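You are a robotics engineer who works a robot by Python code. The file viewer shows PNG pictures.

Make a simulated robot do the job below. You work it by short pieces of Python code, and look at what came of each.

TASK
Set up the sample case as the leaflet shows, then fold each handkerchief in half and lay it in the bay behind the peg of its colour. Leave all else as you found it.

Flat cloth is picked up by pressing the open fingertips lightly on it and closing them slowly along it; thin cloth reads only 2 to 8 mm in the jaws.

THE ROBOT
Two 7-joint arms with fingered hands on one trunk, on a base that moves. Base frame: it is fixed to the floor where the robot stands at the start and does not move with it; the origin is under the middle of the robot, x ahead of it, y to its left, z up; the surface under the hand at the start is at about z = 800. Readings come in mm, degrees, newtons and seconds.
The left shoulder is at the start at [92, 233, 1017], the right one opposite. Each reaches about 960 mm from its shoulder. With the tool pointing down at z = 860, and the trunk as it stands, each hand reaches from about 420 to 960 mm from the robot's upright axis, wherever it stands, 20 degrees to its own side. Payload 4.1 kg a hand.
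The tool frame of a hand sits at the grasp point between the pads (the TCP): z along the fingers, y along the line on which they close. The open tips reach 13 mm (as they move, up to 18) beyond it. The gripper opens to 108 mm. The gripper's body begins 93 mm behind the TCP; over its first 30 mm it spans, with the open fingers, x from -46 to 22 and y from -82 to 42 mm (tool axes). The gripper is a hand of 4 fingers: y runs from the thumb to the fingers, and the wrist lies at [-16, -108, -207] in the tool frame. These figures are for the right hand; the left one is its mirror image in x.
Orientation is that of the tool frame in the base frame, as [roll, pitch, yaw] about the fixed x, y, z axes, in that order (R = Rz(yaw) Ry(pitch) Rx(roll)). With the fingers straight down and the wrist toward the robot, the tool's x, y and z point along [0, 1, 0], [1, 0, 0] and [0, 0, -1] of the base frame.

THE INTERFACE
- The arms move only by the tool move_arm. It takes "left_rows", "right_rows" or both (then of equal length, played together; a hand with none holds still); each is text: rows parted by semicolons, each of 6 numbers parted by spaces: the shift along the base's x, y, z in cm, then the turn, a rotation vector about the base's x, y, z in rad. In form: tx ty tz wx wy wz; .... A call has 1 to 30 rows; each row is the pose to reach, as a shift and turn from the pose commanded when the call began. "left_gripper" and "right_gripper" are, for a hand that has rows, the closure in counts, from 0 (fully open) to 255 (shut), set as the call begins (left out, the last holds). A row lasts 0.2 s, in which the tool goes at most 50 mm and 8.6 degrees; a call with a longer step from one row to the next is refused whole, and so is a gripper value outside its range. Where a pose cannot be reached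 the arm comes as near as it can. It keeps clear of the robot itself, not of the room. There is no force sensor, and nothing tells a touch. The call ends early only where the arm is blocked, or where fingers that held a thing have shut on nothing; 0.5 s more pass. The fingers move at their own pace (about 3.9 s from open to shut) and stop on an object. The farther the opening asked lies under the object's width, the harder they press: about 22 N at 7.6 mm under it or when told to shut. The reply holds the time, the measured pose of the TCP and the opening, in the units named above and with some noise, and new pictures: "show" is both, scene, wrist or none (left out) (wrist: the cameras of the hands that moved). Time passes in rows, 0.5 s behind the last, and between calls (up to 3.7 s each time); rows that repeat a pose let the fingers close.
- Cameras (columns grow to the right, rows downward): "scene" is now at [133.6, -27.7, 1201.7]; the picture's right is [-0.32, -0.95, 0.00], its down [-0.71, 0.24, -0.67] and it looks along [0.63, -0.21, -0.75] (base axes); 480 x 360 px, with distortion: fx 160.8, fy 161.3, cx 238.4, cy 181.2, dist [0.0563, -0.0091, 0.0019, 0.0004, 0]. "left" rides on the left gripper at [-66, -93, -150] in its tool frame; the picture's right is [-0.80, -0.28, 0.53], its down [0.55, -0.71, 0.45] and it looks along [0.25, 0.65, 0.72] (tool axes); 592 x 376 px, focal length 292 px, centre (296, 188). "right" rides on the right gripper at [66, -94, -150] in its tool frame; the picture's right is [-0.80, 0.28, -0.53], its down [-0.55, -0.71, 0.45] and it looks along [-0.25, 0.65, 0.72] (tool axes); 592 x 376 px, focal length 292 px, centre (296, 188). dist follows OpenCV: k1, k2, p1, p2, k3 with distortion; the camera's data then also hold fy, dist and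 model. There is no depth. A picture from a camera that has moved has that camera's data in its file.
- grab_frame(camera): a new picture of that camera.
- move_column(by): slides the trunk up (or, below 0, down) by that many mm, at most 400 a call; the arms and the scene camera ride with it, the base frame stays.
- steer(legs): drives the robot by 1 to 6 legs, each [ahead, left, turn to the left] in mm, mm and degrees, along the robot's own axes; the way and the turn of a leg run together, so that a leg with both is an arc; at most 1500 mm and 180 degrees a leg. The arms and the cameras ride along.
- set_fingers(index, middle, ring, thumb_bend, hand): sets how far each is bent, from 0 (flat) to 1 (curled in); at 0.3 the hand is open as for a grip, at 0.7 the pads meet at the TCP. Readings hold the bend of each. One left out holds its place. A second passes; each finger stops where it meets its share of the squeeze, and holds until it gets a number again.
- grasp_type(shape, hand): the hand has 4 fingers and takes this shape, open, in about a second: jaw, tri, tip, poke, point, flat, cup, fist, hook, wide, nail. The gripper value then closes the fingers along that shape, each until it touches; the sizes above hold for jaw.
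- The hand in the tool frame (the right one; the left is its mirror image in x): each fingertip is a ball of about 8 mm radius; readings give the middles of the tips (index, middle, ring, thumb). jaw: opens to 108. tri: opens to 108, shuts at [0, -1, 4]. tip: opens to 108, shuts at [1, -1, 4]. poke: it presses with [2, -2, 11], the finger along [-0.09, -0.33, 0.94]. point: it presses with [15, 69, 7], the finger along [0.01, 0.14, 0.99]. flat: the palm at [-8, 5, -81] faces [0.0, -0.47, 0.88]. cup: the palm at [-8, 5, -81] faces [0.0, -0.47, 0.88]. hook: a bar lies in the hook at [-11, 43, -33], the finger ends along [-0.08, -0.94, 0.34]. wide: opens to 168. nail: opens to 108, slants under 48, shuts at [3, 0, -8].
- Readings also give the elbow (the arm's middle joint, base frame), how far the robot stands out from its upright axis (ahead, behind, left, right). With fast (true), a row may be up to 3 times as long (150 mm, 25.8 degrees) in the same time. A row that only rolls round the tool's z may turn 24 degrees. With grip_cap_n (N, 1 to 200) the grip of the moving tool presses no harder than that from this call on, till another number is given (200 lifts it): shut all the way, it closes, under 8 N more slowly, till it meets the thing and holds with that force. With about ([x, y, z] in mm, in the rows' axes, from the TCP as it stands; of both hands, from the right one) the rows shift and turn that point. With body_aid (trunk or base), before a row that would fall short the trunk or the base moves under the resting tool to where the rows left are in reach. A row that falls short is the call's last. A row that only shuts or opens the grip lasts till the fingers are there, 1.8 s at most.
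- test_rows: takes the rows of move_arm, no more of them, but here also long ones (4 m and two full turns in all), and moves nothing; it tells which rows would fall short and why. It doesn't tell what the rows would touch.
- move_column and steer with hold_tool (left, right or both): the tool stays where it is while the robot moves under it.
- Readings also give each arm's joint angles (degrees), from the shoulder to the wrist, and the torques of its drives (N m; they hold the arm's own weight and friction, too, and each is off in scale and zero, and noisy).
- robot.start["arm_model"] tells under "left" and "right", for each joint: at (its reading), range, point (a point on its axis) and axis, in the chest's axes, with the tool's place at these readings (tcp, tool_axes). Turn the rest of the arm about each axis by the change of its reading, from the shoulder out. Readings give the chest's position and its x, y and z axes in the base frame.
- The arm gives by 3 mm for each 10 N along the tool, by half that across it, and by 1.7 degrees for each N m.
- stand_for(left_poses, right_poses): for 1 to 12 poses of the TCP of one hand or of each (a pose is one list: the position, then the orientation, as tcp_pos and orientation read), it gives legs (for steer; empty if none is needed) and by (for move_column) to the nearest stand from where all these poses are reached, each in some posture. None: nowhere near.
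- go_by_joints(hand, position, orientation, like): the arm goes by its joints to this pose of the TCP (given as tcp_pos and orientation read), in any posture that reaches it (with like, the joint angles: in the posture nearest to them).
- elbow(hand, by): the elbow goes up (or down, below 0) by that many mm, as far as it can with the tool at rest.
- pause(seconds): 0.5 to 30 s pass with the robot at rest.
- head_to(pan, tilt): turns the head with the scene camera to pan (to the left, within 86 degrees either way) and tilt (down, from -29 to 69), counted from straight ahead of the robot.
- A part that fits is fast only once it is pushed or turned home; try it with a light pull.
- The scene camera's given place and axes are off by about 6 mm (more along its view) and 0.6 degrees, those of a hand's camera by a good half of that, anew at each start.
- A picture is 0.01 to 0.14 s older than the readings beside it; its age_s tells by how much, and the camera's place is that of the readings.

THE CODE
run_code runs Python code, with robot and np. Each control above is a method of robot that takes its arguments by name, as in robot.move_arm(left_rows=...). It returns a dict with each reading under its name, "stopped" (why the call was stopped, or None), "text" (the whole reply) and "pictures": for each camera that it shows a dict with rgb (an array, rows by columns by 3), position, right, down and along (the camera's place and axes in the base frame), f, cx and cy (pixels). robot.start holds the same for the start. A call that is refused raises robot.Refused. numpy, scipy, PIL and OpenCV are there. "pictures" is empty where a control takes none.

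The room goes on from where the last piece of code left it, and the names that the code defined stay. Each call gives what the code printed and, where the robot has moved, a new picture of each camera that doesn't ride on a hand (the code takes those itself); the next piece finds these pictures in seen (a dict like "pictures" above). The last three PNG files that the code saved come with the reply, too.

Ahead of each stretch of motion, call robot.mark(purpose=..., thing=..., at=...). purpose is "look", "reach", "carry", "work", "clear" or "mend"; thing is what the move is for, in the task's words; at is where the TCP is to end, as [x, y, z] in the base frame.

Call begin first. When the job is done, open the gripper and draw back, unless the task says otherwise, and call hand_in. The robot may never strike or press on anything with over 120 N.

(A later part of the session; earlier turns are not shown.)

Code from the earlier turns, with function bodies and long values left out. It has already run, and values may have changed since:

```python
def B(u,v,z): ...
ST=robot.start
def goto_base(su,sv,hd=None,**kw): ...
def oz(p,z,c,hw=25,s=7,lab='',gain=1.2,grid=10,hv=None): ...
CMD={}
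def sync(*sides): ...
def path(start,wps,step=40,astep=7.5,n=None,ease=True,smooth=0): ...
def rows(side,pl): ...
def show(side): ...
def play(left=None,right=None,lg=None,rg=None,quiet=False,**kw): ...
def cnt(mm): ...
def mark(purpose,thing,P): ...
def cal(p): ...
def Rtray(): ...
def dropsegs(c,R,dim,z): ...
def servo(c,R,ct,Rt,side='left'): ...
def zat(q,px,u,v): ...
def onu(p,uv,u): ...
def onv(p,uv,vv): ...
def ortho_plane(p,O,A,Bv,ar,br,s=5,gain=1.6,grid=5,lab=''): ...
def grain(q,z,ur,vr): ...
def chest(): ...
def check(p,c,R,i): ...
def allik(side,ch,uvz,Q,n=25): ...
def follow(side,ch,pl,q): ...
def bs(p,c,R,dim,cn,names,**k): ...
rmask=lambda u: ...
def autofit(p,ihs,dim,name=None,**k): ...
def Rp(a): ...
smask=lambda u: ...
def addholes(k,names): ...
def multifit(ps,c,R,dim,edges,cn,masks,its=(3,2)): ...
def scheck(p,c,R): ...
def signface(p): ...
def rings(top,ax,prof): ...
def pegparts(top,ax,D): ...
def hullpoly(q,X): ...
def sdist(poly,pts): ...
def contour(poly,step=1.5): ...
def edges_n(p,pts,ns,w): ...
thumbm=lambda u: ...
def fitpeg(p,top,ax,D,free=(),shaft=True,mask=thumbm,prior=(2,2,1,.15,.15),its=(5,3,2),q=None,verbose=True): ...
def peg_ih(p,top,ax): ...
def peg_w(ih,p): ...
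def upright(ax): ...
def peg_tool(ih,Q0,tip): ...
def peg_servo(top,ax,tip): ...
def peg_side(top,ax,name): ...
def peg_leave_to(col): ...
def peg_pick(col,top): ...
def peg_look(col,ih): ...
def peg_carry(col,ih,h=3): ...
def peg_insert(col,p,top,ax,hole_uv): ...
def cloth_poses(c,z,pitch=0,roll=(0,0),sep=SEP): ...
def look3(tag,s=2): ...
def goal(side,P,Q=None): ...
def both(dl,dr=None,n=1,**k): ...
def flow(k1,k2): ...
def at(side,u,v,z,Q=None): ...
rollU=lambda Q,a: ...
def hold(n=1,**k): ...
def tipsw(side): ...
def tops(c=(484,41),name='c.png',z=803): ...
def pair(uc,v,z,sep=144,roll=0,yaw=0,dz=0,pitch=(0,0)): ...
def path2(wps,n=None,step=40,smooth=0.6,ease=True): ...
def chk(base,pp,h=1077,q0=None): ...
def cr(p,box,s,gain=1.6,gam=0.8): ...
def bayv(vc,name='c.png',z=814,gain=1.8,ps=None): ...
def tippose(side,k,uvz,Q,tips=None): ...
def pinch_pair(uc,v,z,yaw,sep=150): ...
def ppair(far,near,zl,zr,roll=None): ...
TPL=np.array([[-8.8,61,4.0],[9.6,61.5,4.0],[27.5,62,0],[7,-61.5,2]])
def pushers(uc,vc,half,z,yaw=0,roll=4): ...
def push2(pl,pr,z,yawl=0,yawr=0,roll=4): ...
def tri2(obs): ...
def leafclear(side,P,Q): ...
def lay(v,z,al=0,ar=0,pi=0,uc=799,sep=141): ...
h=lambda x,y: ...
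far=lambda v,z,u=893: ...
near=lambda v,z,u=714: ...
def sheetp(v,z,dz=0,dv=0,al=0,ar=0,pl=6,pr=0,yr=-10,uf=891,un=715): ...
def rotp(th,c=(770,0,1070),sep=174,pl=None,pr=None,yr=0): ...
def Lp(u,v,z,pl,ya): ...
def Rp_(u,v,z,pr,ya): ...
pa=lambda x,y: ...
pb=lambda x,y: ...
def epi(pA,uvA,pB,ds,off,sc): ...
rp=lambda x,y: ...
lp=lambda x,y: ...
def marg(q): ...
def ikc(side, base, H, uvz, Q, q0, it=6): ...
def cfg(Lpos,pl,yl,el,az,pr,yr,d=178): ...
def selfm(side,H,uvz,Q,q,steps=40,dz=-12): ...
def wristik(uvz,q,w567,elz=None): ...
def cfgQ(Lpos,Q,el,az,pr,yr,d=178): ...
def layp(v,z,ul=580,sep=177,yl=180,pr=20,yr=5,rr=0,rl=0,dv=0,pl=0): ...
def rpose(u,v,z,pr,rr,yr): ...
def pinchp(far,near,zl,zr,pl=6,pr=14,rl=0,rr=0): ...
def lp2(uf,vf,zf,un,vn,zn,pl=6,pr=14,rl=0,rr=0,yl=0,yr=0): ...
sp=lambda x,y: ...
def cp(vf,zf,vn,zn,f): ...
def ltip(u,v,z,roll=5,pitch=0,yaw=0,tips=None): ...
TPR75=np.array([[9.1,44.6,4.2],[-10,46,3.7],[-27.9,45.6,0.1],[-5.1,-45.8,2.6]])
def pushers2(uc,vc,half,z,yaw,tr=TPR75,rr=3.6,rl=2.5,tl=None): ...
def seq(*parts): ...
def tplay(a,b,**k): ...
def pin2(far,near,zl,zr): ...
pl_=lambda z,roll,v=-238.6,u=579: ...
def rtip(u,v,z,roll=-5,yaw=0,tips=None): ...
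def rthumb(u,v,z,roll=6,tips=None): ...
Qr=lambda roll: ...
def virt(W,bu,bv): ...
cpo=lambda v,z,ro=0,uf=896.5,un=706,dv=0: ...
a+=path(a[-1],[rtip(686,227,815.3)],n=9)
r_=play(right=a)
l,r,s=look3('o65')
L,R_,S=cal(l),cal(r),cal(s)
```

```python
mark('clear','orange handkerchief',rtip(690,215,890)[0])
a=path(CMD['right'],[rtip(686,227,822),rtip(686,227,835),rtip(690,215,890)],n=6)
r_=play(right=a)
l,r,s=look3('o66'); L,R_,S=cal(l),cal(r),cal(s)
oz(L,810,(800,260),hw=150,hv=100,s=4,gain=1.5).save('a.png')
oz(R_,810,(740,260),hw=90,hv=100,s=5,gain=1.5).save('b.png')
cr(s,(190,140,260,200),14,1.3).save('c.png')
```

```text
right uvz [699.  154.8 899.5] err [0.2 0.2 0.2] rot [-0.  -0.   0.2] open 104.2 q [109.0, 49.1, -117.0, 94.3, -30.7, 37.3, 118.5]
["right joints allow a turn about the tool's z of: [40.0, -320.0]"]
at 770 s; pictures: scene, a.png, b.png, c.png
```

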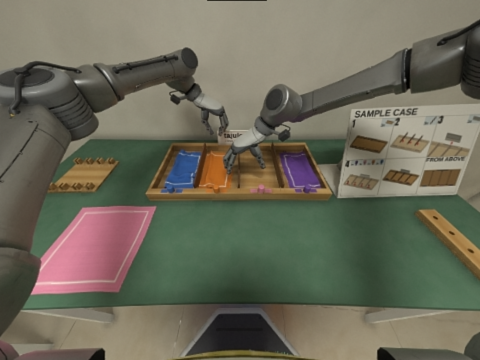

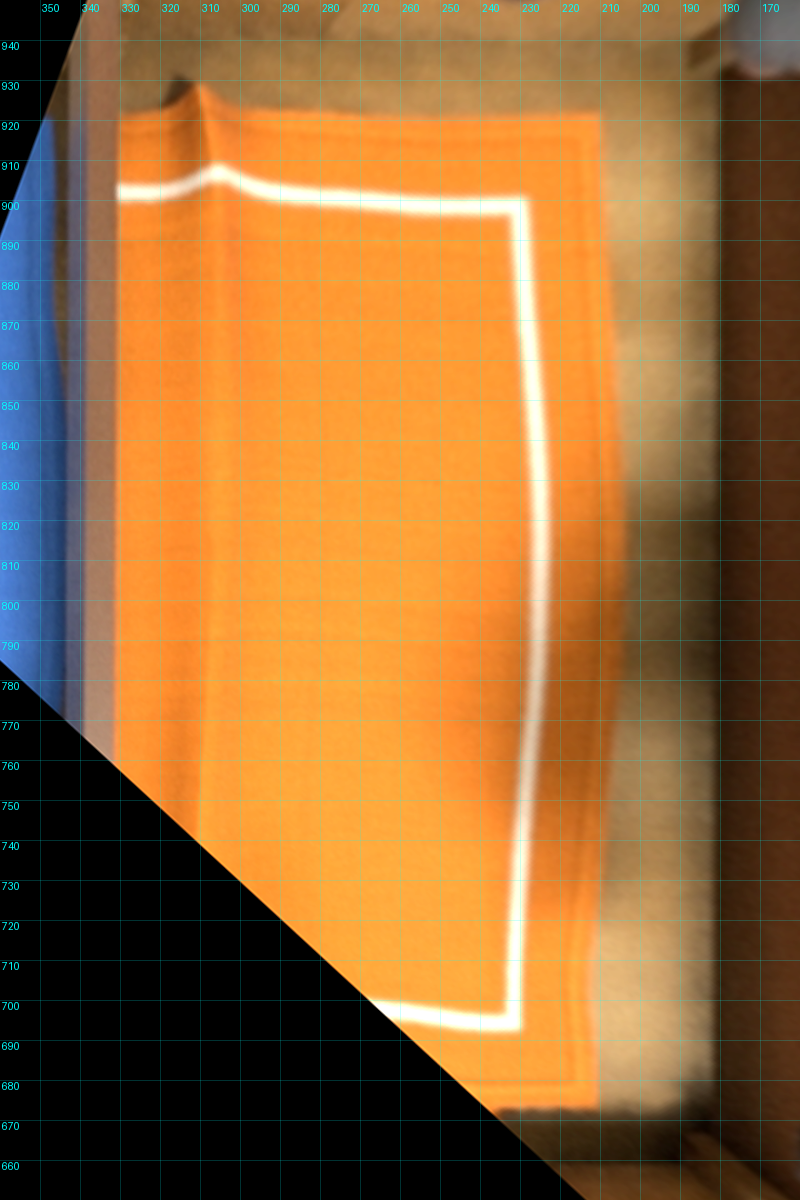

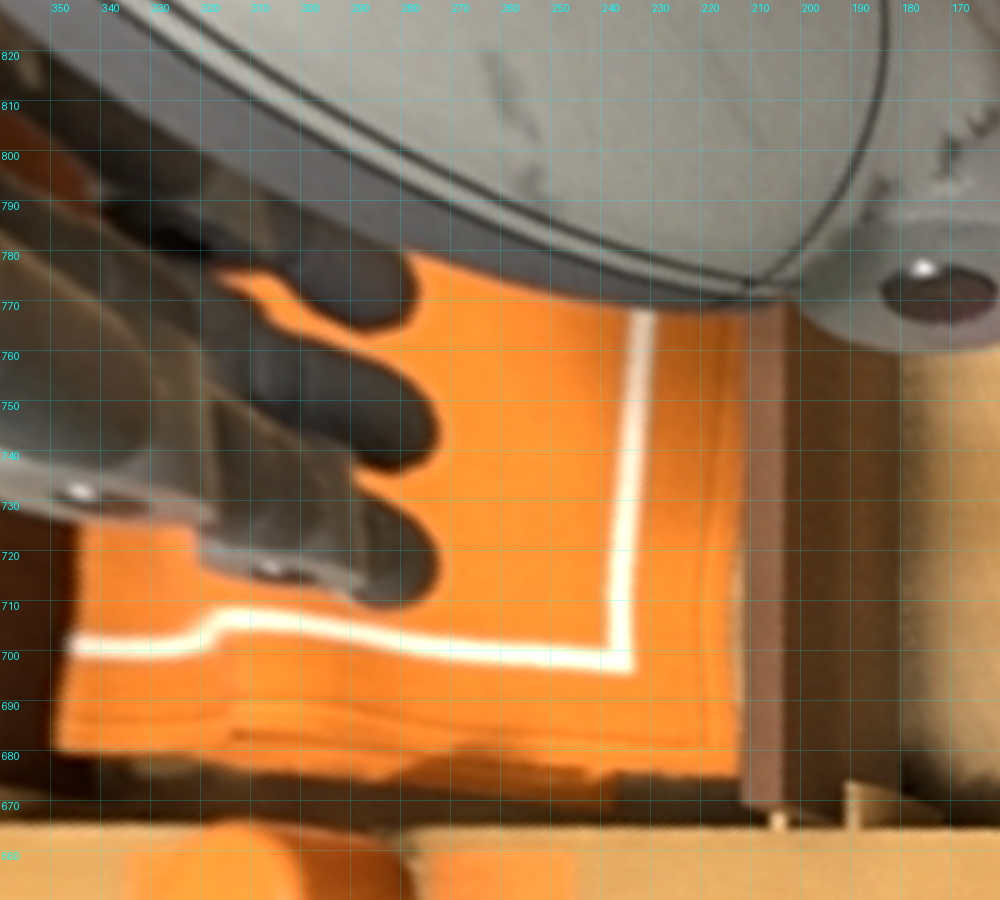

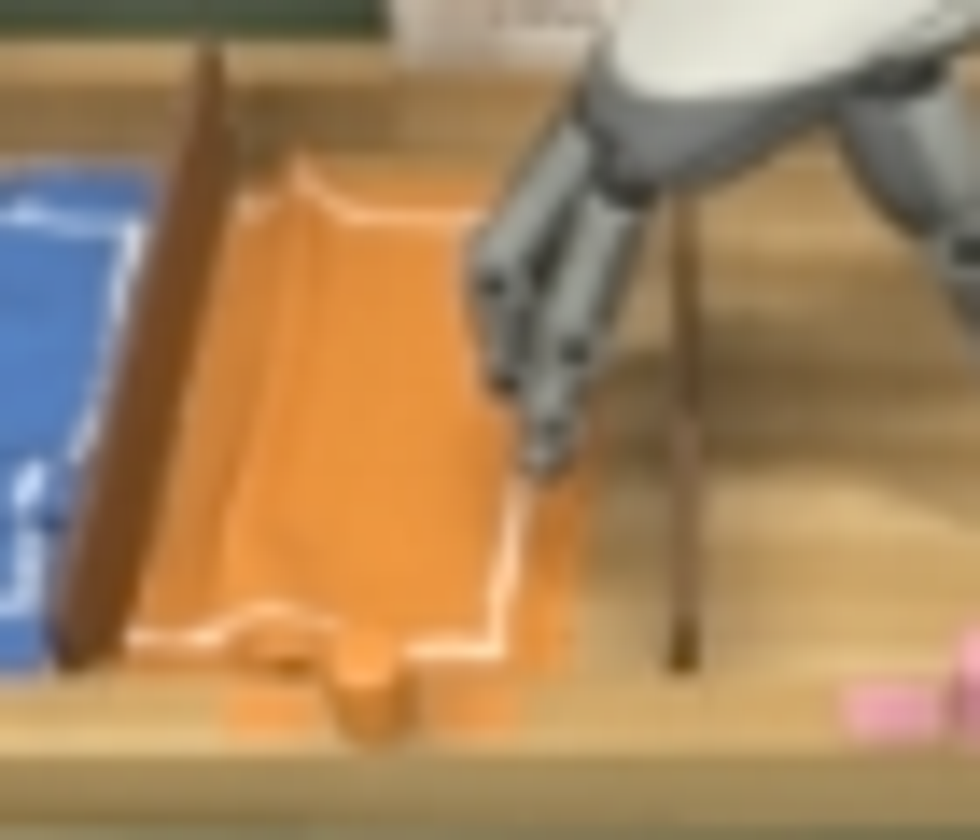

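```python
oz(S,801.5,(486,603),hw=150,hv=150,s=4,gain=1.2).save('a.png')
oz(R_,801.5,(540,560),hw=110,hv=110,s=5,gain=1.2).save('b.png')
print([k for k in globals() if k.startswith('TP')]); print(TPR75, TPL, ST['left_fingertips'], ST['left_opening'])
pk=lambda z,v=589.6,rl=0,rr=0,pl=0,pr=0,uf=582,un=389: lp2(uf,v,z,un,v,z,pl=pl,pr=pr,rl=rl,rr=rr)
for bu,bv in ((-32,480),(-32,520),(-32,580),(-32,663),(-60,480),(-60,520)):
    W=virt([pk(915),pk(810,rl=-2,rr=2),pk(920),pk(1025,pl=4,pr=4)],bu,bv)
    a=[w[0] for w in W]; b=[w[1] for w in W]
    t=robot.test_rows(left_rows=rows('left',a),right_rows=rows('right',b))['text']
    print(bu,bv,t.split('left fingertips')[0][:400])
    for w in (pk(810),pk(1025,pl=4,pr=4)):
        try: print('   ',chk((bu,bv),w))
        except Exception as e: print('chk',e)
```

```text
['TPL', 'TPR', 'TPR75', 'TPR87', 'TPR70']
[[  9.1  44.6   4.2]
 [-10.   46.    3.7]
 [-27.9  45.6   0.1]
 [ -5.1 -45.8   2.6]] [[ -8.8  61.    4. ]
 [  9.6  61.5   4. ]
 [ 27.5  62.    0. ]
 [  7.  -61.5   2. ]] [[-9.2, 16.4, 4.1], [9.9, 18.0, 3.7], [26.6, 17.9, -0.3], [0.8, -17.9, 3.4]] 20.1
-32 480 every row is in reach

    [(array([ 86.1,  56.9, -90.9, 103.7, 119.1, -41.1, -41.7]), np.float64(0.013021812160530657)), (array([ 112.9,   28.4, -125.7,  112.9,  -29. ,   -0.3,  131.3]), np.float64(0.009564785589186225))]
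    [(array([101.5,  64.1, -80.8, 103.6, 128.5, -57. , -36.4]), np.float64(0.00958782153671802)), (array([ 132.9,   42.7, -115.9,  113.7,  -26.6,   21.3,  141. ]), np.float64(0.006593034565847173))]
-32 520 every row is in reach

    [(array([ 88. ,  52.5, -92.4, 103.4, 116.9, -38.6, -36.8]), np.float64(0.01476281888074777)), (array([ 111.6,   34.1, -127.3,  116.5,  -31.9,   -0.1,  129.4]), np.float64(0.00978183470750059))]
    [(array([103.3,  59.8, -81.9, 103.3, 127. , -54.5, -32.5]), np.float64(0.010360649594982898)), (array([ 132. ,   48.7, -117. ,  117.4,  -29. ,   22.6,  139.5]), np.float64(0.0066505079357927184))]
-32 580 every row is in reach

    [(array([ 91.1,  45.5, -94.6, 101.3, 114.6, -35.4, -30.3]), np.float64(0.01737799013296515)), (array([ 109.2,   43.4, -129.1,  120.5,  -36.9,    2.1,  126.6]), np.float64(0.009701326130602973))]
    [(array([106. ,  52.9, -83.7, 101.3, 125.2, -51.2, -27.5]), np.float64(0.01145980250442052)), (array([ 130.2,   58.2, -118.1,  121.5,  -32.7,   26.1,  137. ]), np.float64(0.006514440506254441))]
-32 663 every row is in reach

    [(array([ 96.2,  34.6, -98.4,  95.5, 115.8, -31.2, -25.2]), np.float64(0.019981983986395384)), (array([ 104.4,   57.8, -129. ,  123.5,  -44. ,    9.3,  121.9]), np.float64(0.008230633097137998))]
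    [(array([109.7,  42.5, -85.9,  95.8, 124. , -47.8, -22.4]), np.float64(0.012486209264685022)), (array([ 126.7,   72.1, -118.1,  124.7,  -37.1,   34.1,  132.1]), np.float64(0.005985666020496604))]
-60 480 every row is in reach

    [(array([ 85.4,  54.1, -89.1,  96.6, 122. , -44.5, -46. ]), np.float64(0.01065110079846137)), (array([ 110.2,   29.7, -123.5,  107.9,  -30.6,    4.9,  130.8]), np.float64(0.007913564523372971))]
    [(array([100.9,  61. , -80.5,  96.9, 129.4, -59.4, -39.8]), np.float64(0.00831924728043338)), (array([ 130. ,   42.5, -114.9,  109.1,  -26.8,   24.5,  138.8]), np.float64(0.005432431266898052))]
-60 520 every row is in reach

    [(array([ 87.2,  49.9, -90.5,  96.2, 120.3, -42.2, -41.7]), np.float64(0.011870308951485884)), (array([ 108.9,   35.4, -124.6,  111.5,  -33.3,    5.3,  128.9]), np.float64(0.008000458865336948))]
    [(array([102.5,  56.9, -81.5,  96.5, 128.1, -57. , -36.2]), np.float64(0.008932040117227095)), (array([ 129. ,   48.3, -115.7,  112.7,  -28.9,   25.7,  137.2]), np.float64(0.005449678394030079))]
at 770 s; pictures: scene, a.png, b.png
```

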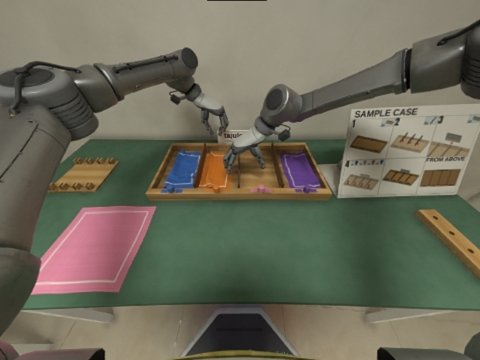

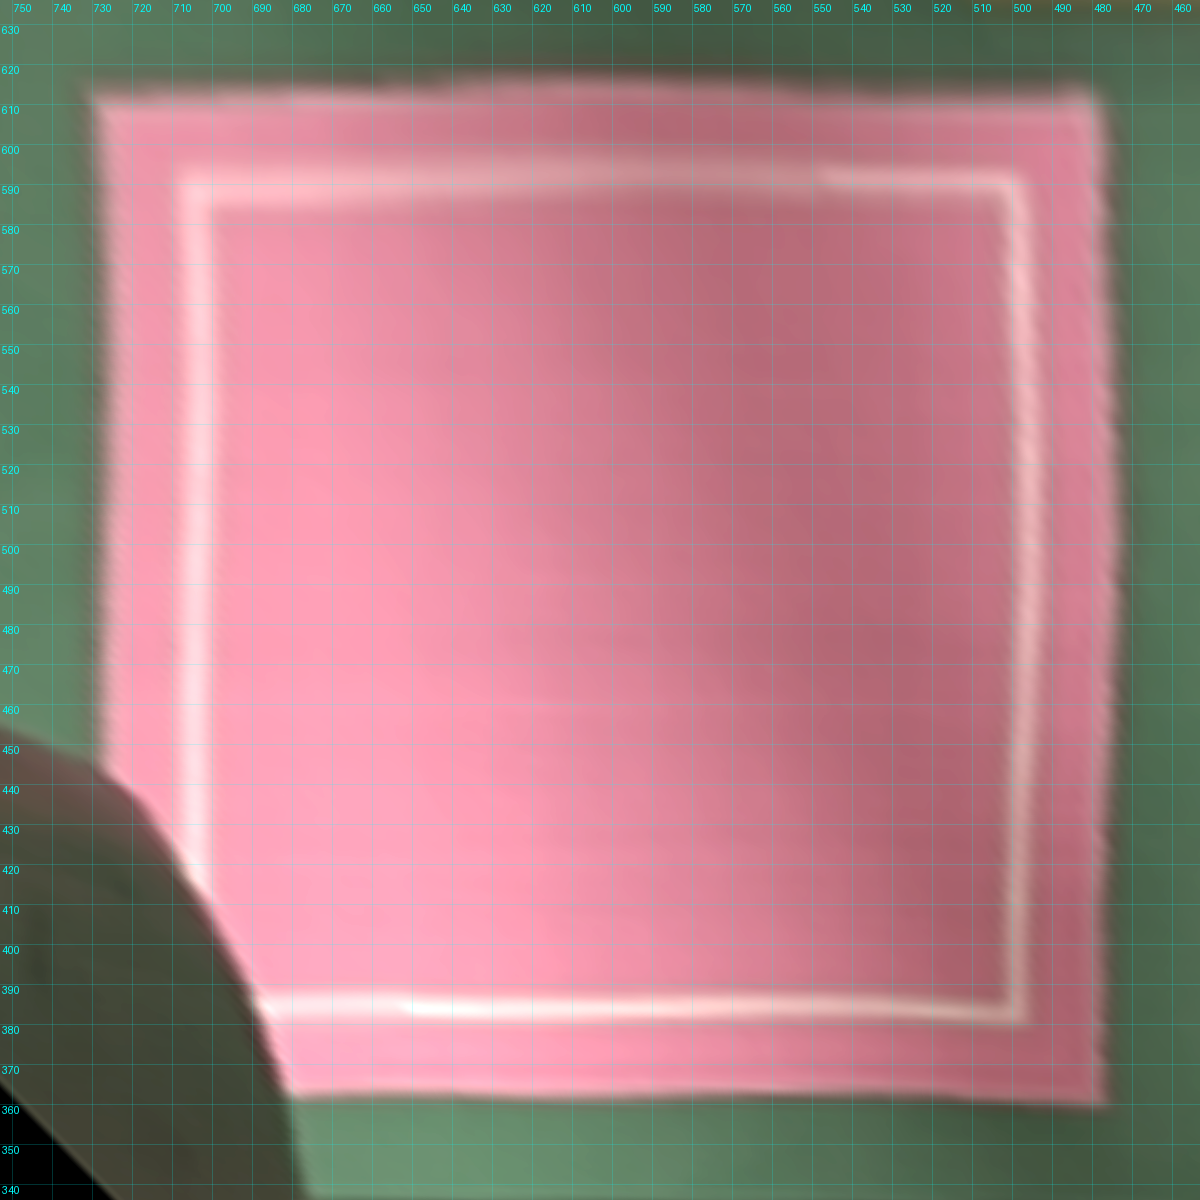

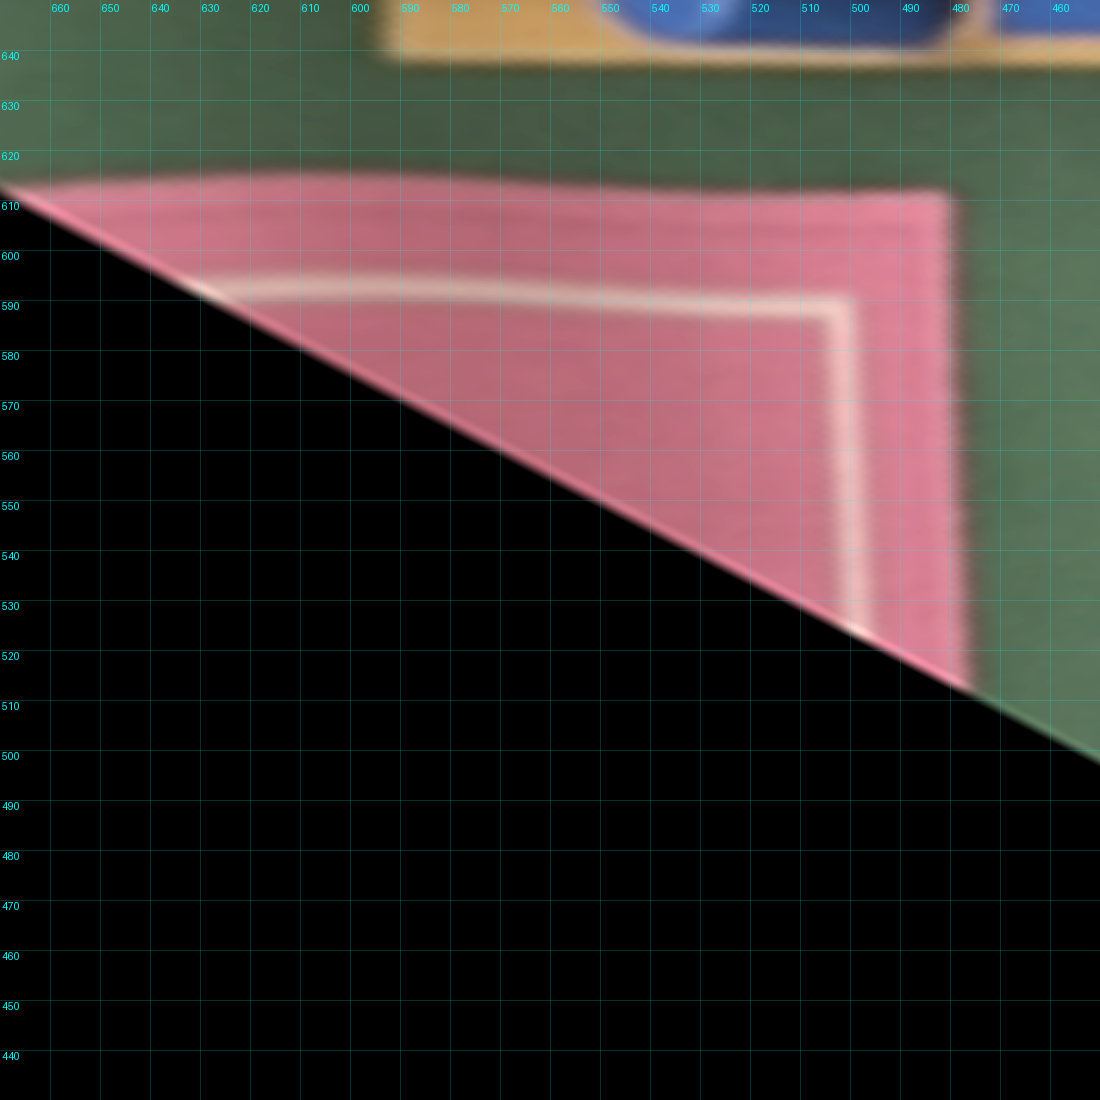

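```python
mark('reach','pink handkerchief',B(389,590,812))
w=pk(920,v=286,uf=736,un=543,rl=-1.5,rr=1.5)
a=path(CMD['left'],[(B(850,280,935),w[0][1]),w[0]],n=10,smooth=0.5); b=path(CMD['right'],[(B(640,195,920),w[1][1]),w[1]],n=10,smooth=0.5)
tplay(a,b,lg=cnt(58),rg=cnt(58))
goto_base(-32,485)
sync(); show('left'); show('right')
print(ST['left_fingertips'],ST['right_fingertips'])
l,r,s=look3('p0'); L,R_,S=cal(l),cal(r),cal(s)
oz(S,801.5,(486,603),hw=150,hv=150,s=4,gain=1.2).save('c.png')
oz(L,801.5,(486,603),hw=150,hv=150,s=4,gain=1.2).save('a.png')
oz(R_,801.5,(486,603),hw=150,hv=150,s=4,gain=1.2).save('b.png')
```

```text
10 rows
left uvz [736.2 287.  920. ] err [0.2 1.  0. ] rot [-0.1  0.1 -0.1] open 55.5 q [95.1, 61.4, -86.3, 104.7, 127.6, -48.7, -39.9]
right uvz [542.9 286.4 920.9] err [-0.1  0.4  0.9] rot [-0.4 -0.1  0.1] open 58.0 q [122.3, 38.5, -119.0, 115.8, -30.7, 11.5, 138.3]
["left joints allow a turn about the tool's z of: [150.0, -30.0]", "right joints allow a turn about the tool's z of: [70.0, -100.0]"]
base [-32.3 478.6] -21.2
left uvz [576.9 587.  920.6] err [0. 0. 0.] rot [0. 0. 0.] open 55.5 q [95.1, 61.5, -86.3, 104.7, 127.6, -48.7, -39.9]
right uvz [383.5 586.4 920.9] err [0. 0. 0.] rot [0. 0. 0.] open 58.0 q [122.3, 38.5, -119.0, 115.9, -30.7, 11.4, 138.4]
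[[-9.0, 36.3, 4.7], [10.2, 37.1, 3.8], [27.4, 36.8, -1.1], [4.7, -36.2, 2.7]] [[8.8, 35.6, 5.1], [-10.5, 36.8, 4.1], [-26.8, 37.9, 0.6], [-3.8, -37.7, 3.4]]
at 775 s; pictures: scene, c.png, a.png, b.png
```

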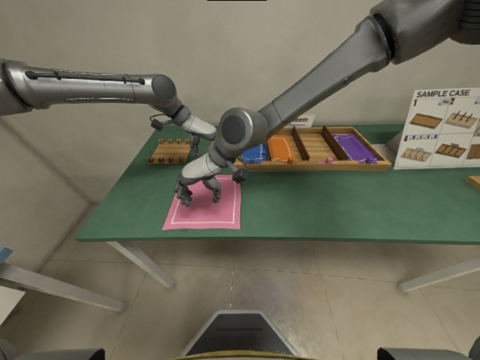

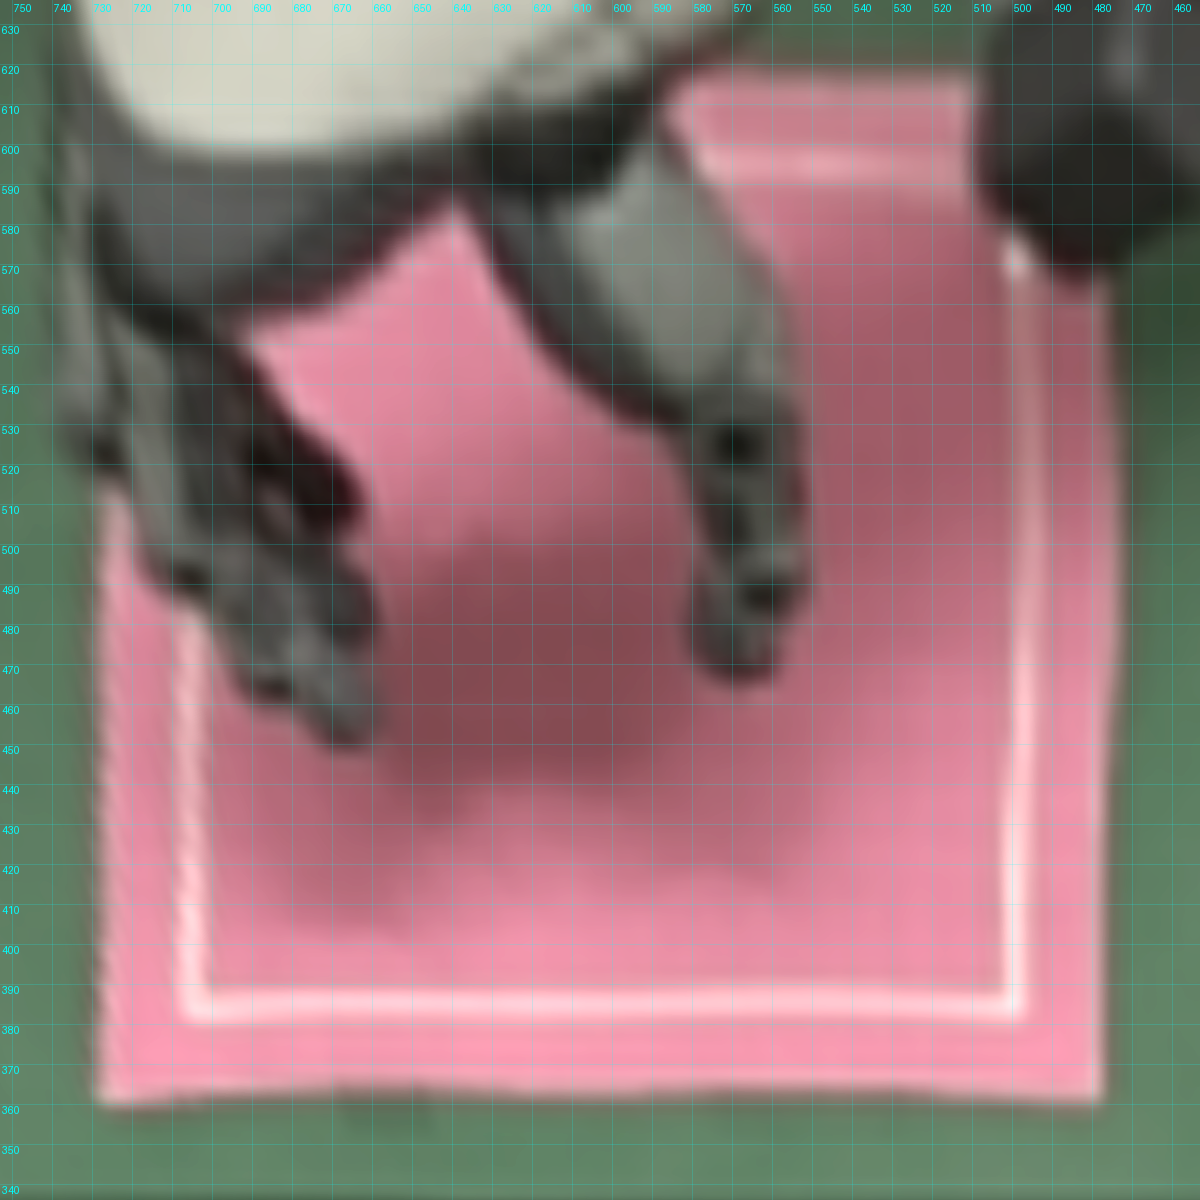

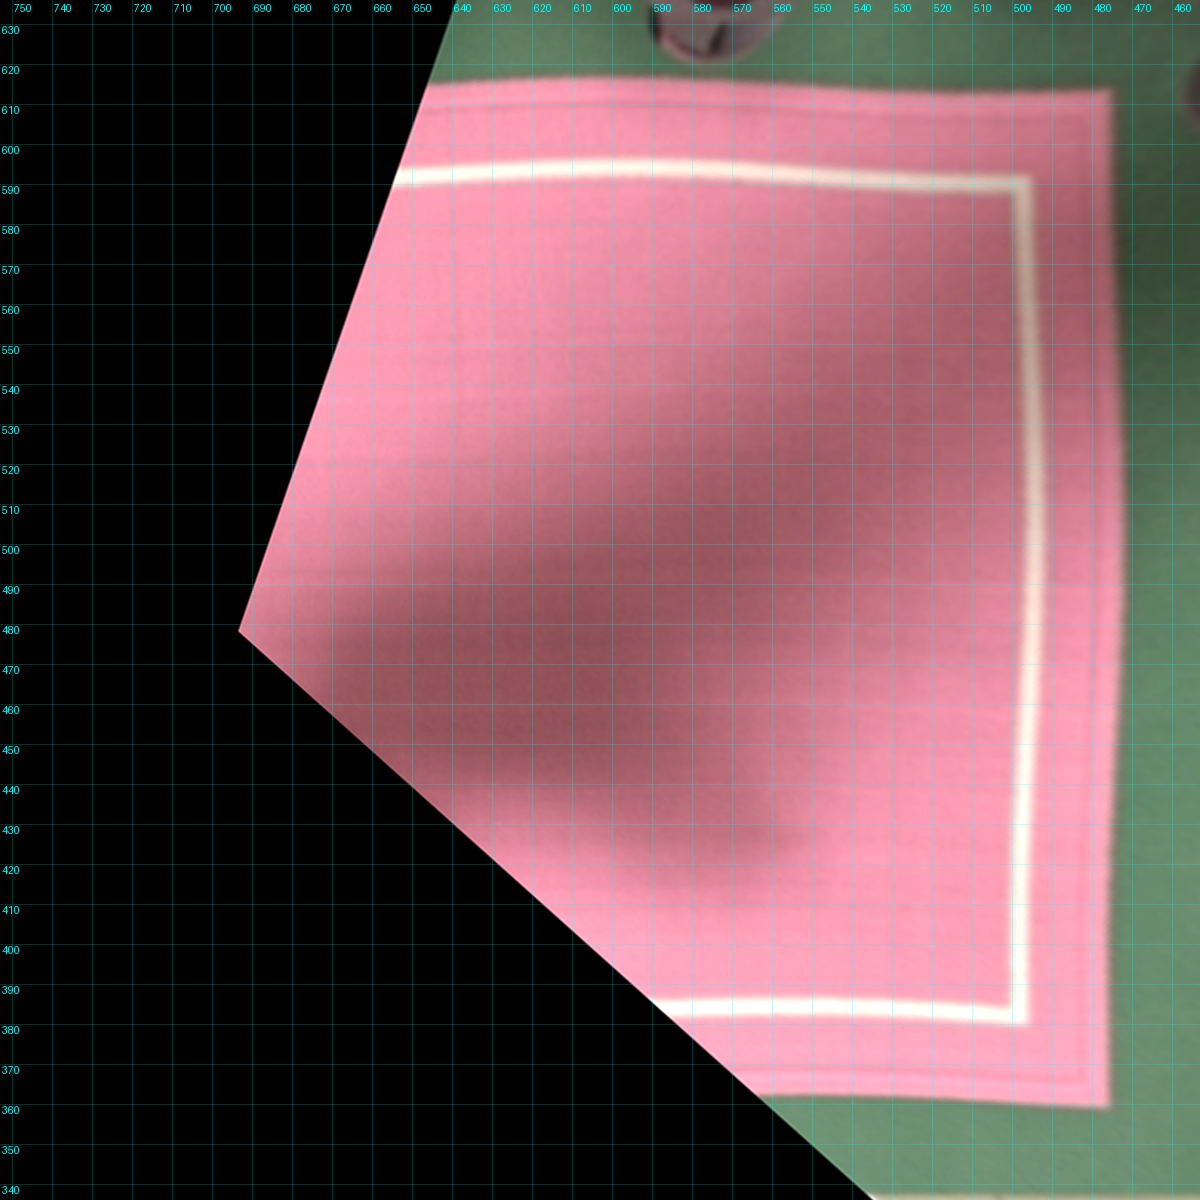

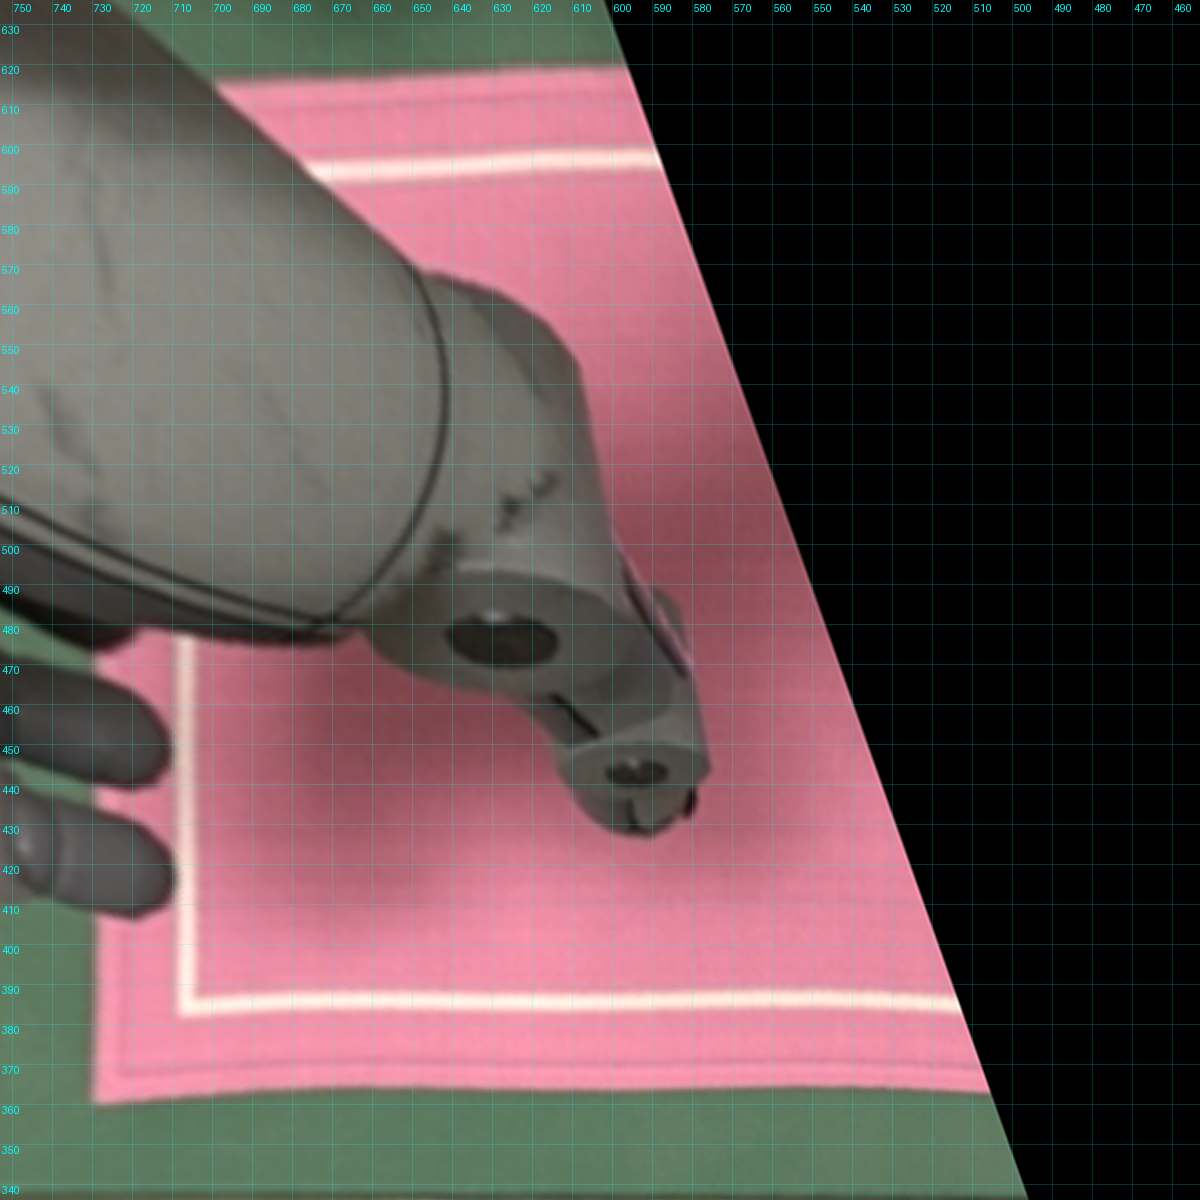

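```python
pk=lambda z,v=588.8,ro=1.5,pl=-1,pr=-1,uf=585.5,un=391,zl=None,dv=0: lp2(uf,v+dv,z if zl is None else zl,un,v,z,pl=pl,pr=pr,rl=-ro,rr=ro)
A,Bb=seq(([pk(826)],dict(step=30)),([pk(810.3)],dict(n=4)))
r_=tplay(A,Bb)
print(tipsw('left'),tipsw('right'))
l,r,s=look3('p1'); L,R_,S=cal(l),cal(r),cal(s)
```

```text
9 rows
left uvz [586.4 587.8 813.4] err [ 0.9 -1.   3.1] rot [ 0.3 -0.1  0.2] open 56.1 q [86.7, 56.3, -90.2, 101.1, 122.7, -42.2, -44.2]
right uvz [391.4 587.6 813.2] err [ 0.4 -1.2  2.9] rot [-0.5 -0.2 -0.2] open 58.0 q [111.5, 30.7, -123.9, 111.8, -33.1, 2.2, 134.1]
["left joints allow a turn about the tool's z of: [150.0, -20.0]", "right joints allow a turn about the tool's z of: [50.0, -100.0]"]
[[577.5 551.4 809.6]
 [596.7 550.7 810.2]
 [614.  551.1 814.8]
 [590.2 624.5 809.4]] [[382.7 623.3 808.8]
 [402.  624.4 809.6]
 [418.4 625.4 812.9]
 [395.  550.  809.1]]
at 778 s; pictures: scene, a.png, b.png
```

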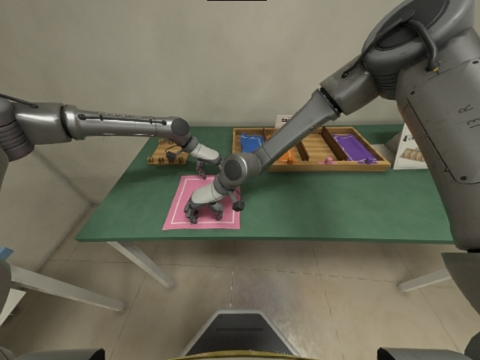

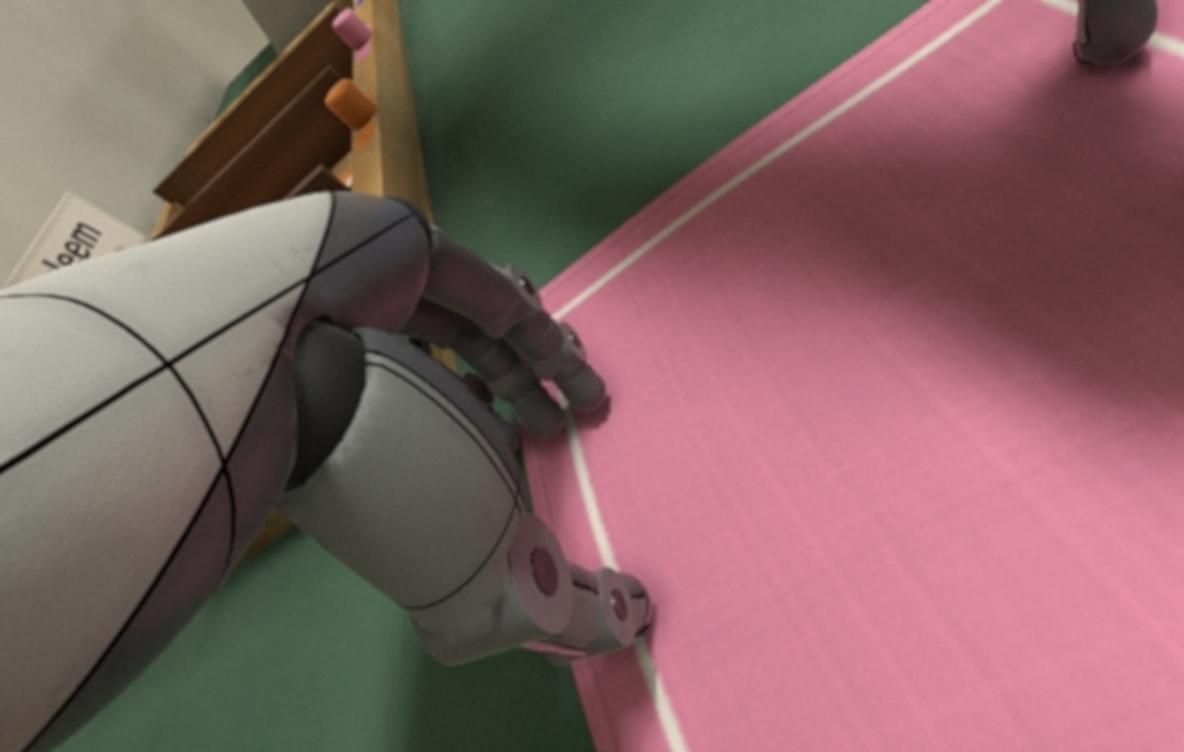

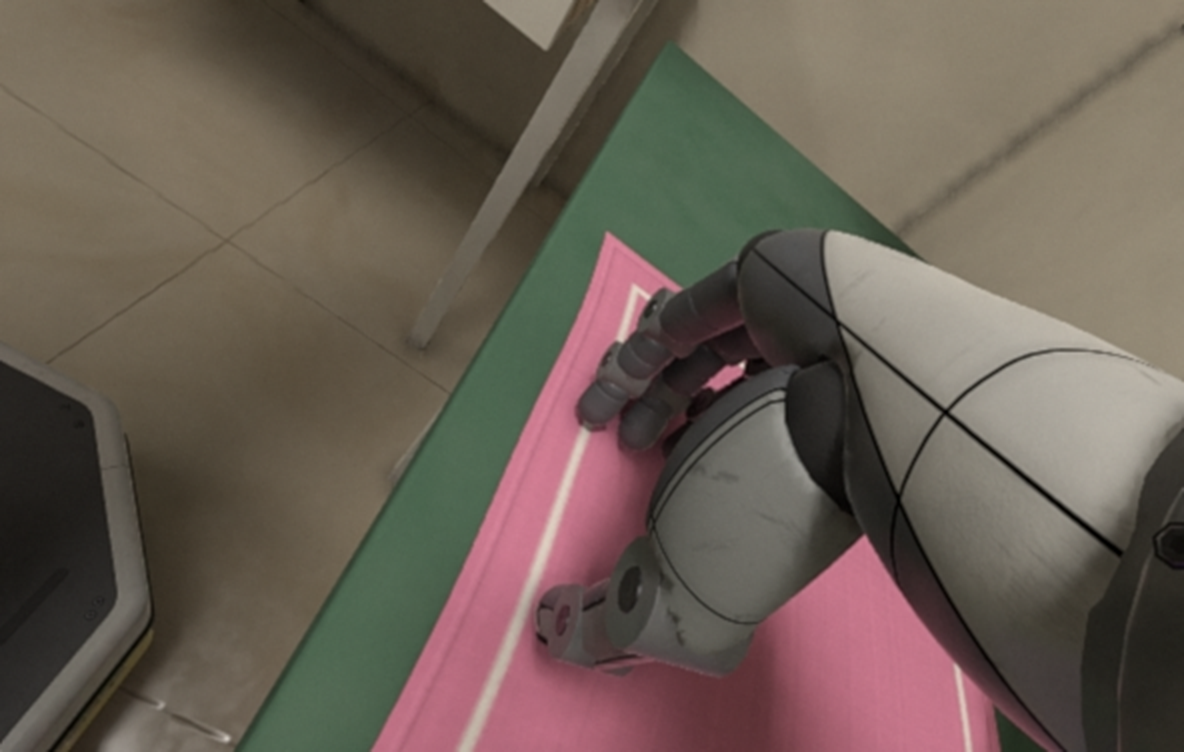

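```python
mark('work','pink handkerchief',B(391,589,812))
r_=hold(3,lg=cnt(38),rg=cnt(38))
print(tipsw('left'),tipsw('right'))
l,r,s=look3('p2'); L,R_,S=cal(l),cal(r),cal(s)
oz(S,801.5,(486,603),hw=150,hv=150,s=4,gain=1.2).save('c.png')
```

```text
STOPPED stopped in row 3 (right hand): the held thing left the tool; the commanded pose is now the measured one
left uvz [585.3 587.1 812.8] err [-0.2 -1.7  2.5] rot [-0.1  0.1  0.2] open 20.1 q [86.5, 56.4, -89.9, 101.3, 123.0, -42.2, -44.3]
right uvz [391.5 589.1 813.9] err [0.5 0.3 3.6] rot [-0.1 -0.1 -0.3] open 40.0 q [111.4, 30.9, -123.6, 111.9, -33.0, 2.2, 134.1]
["left joints allow a turn about the tool's z of: [150.0, -20.0]", "right joints allow a turn about the tool's z of: [50.0, -100.0]", 'stopped in row 3 (right hand): the held thing left the tool; the commanded pose is now the measured one']
[[577.6 571.7 808.9]
 [595.9 570.7 809.2]
 [612.1 576.6 812.6]
 [584.7 602.1 810.8]] [[383.  619.7 809.9]
 [401.1 619.7 809.5]
 [418.5 617.4 814.2]
 [393.2 562.5 809.7]]
at 780 s; pictures: scene, a.png, b.png, c.png
```

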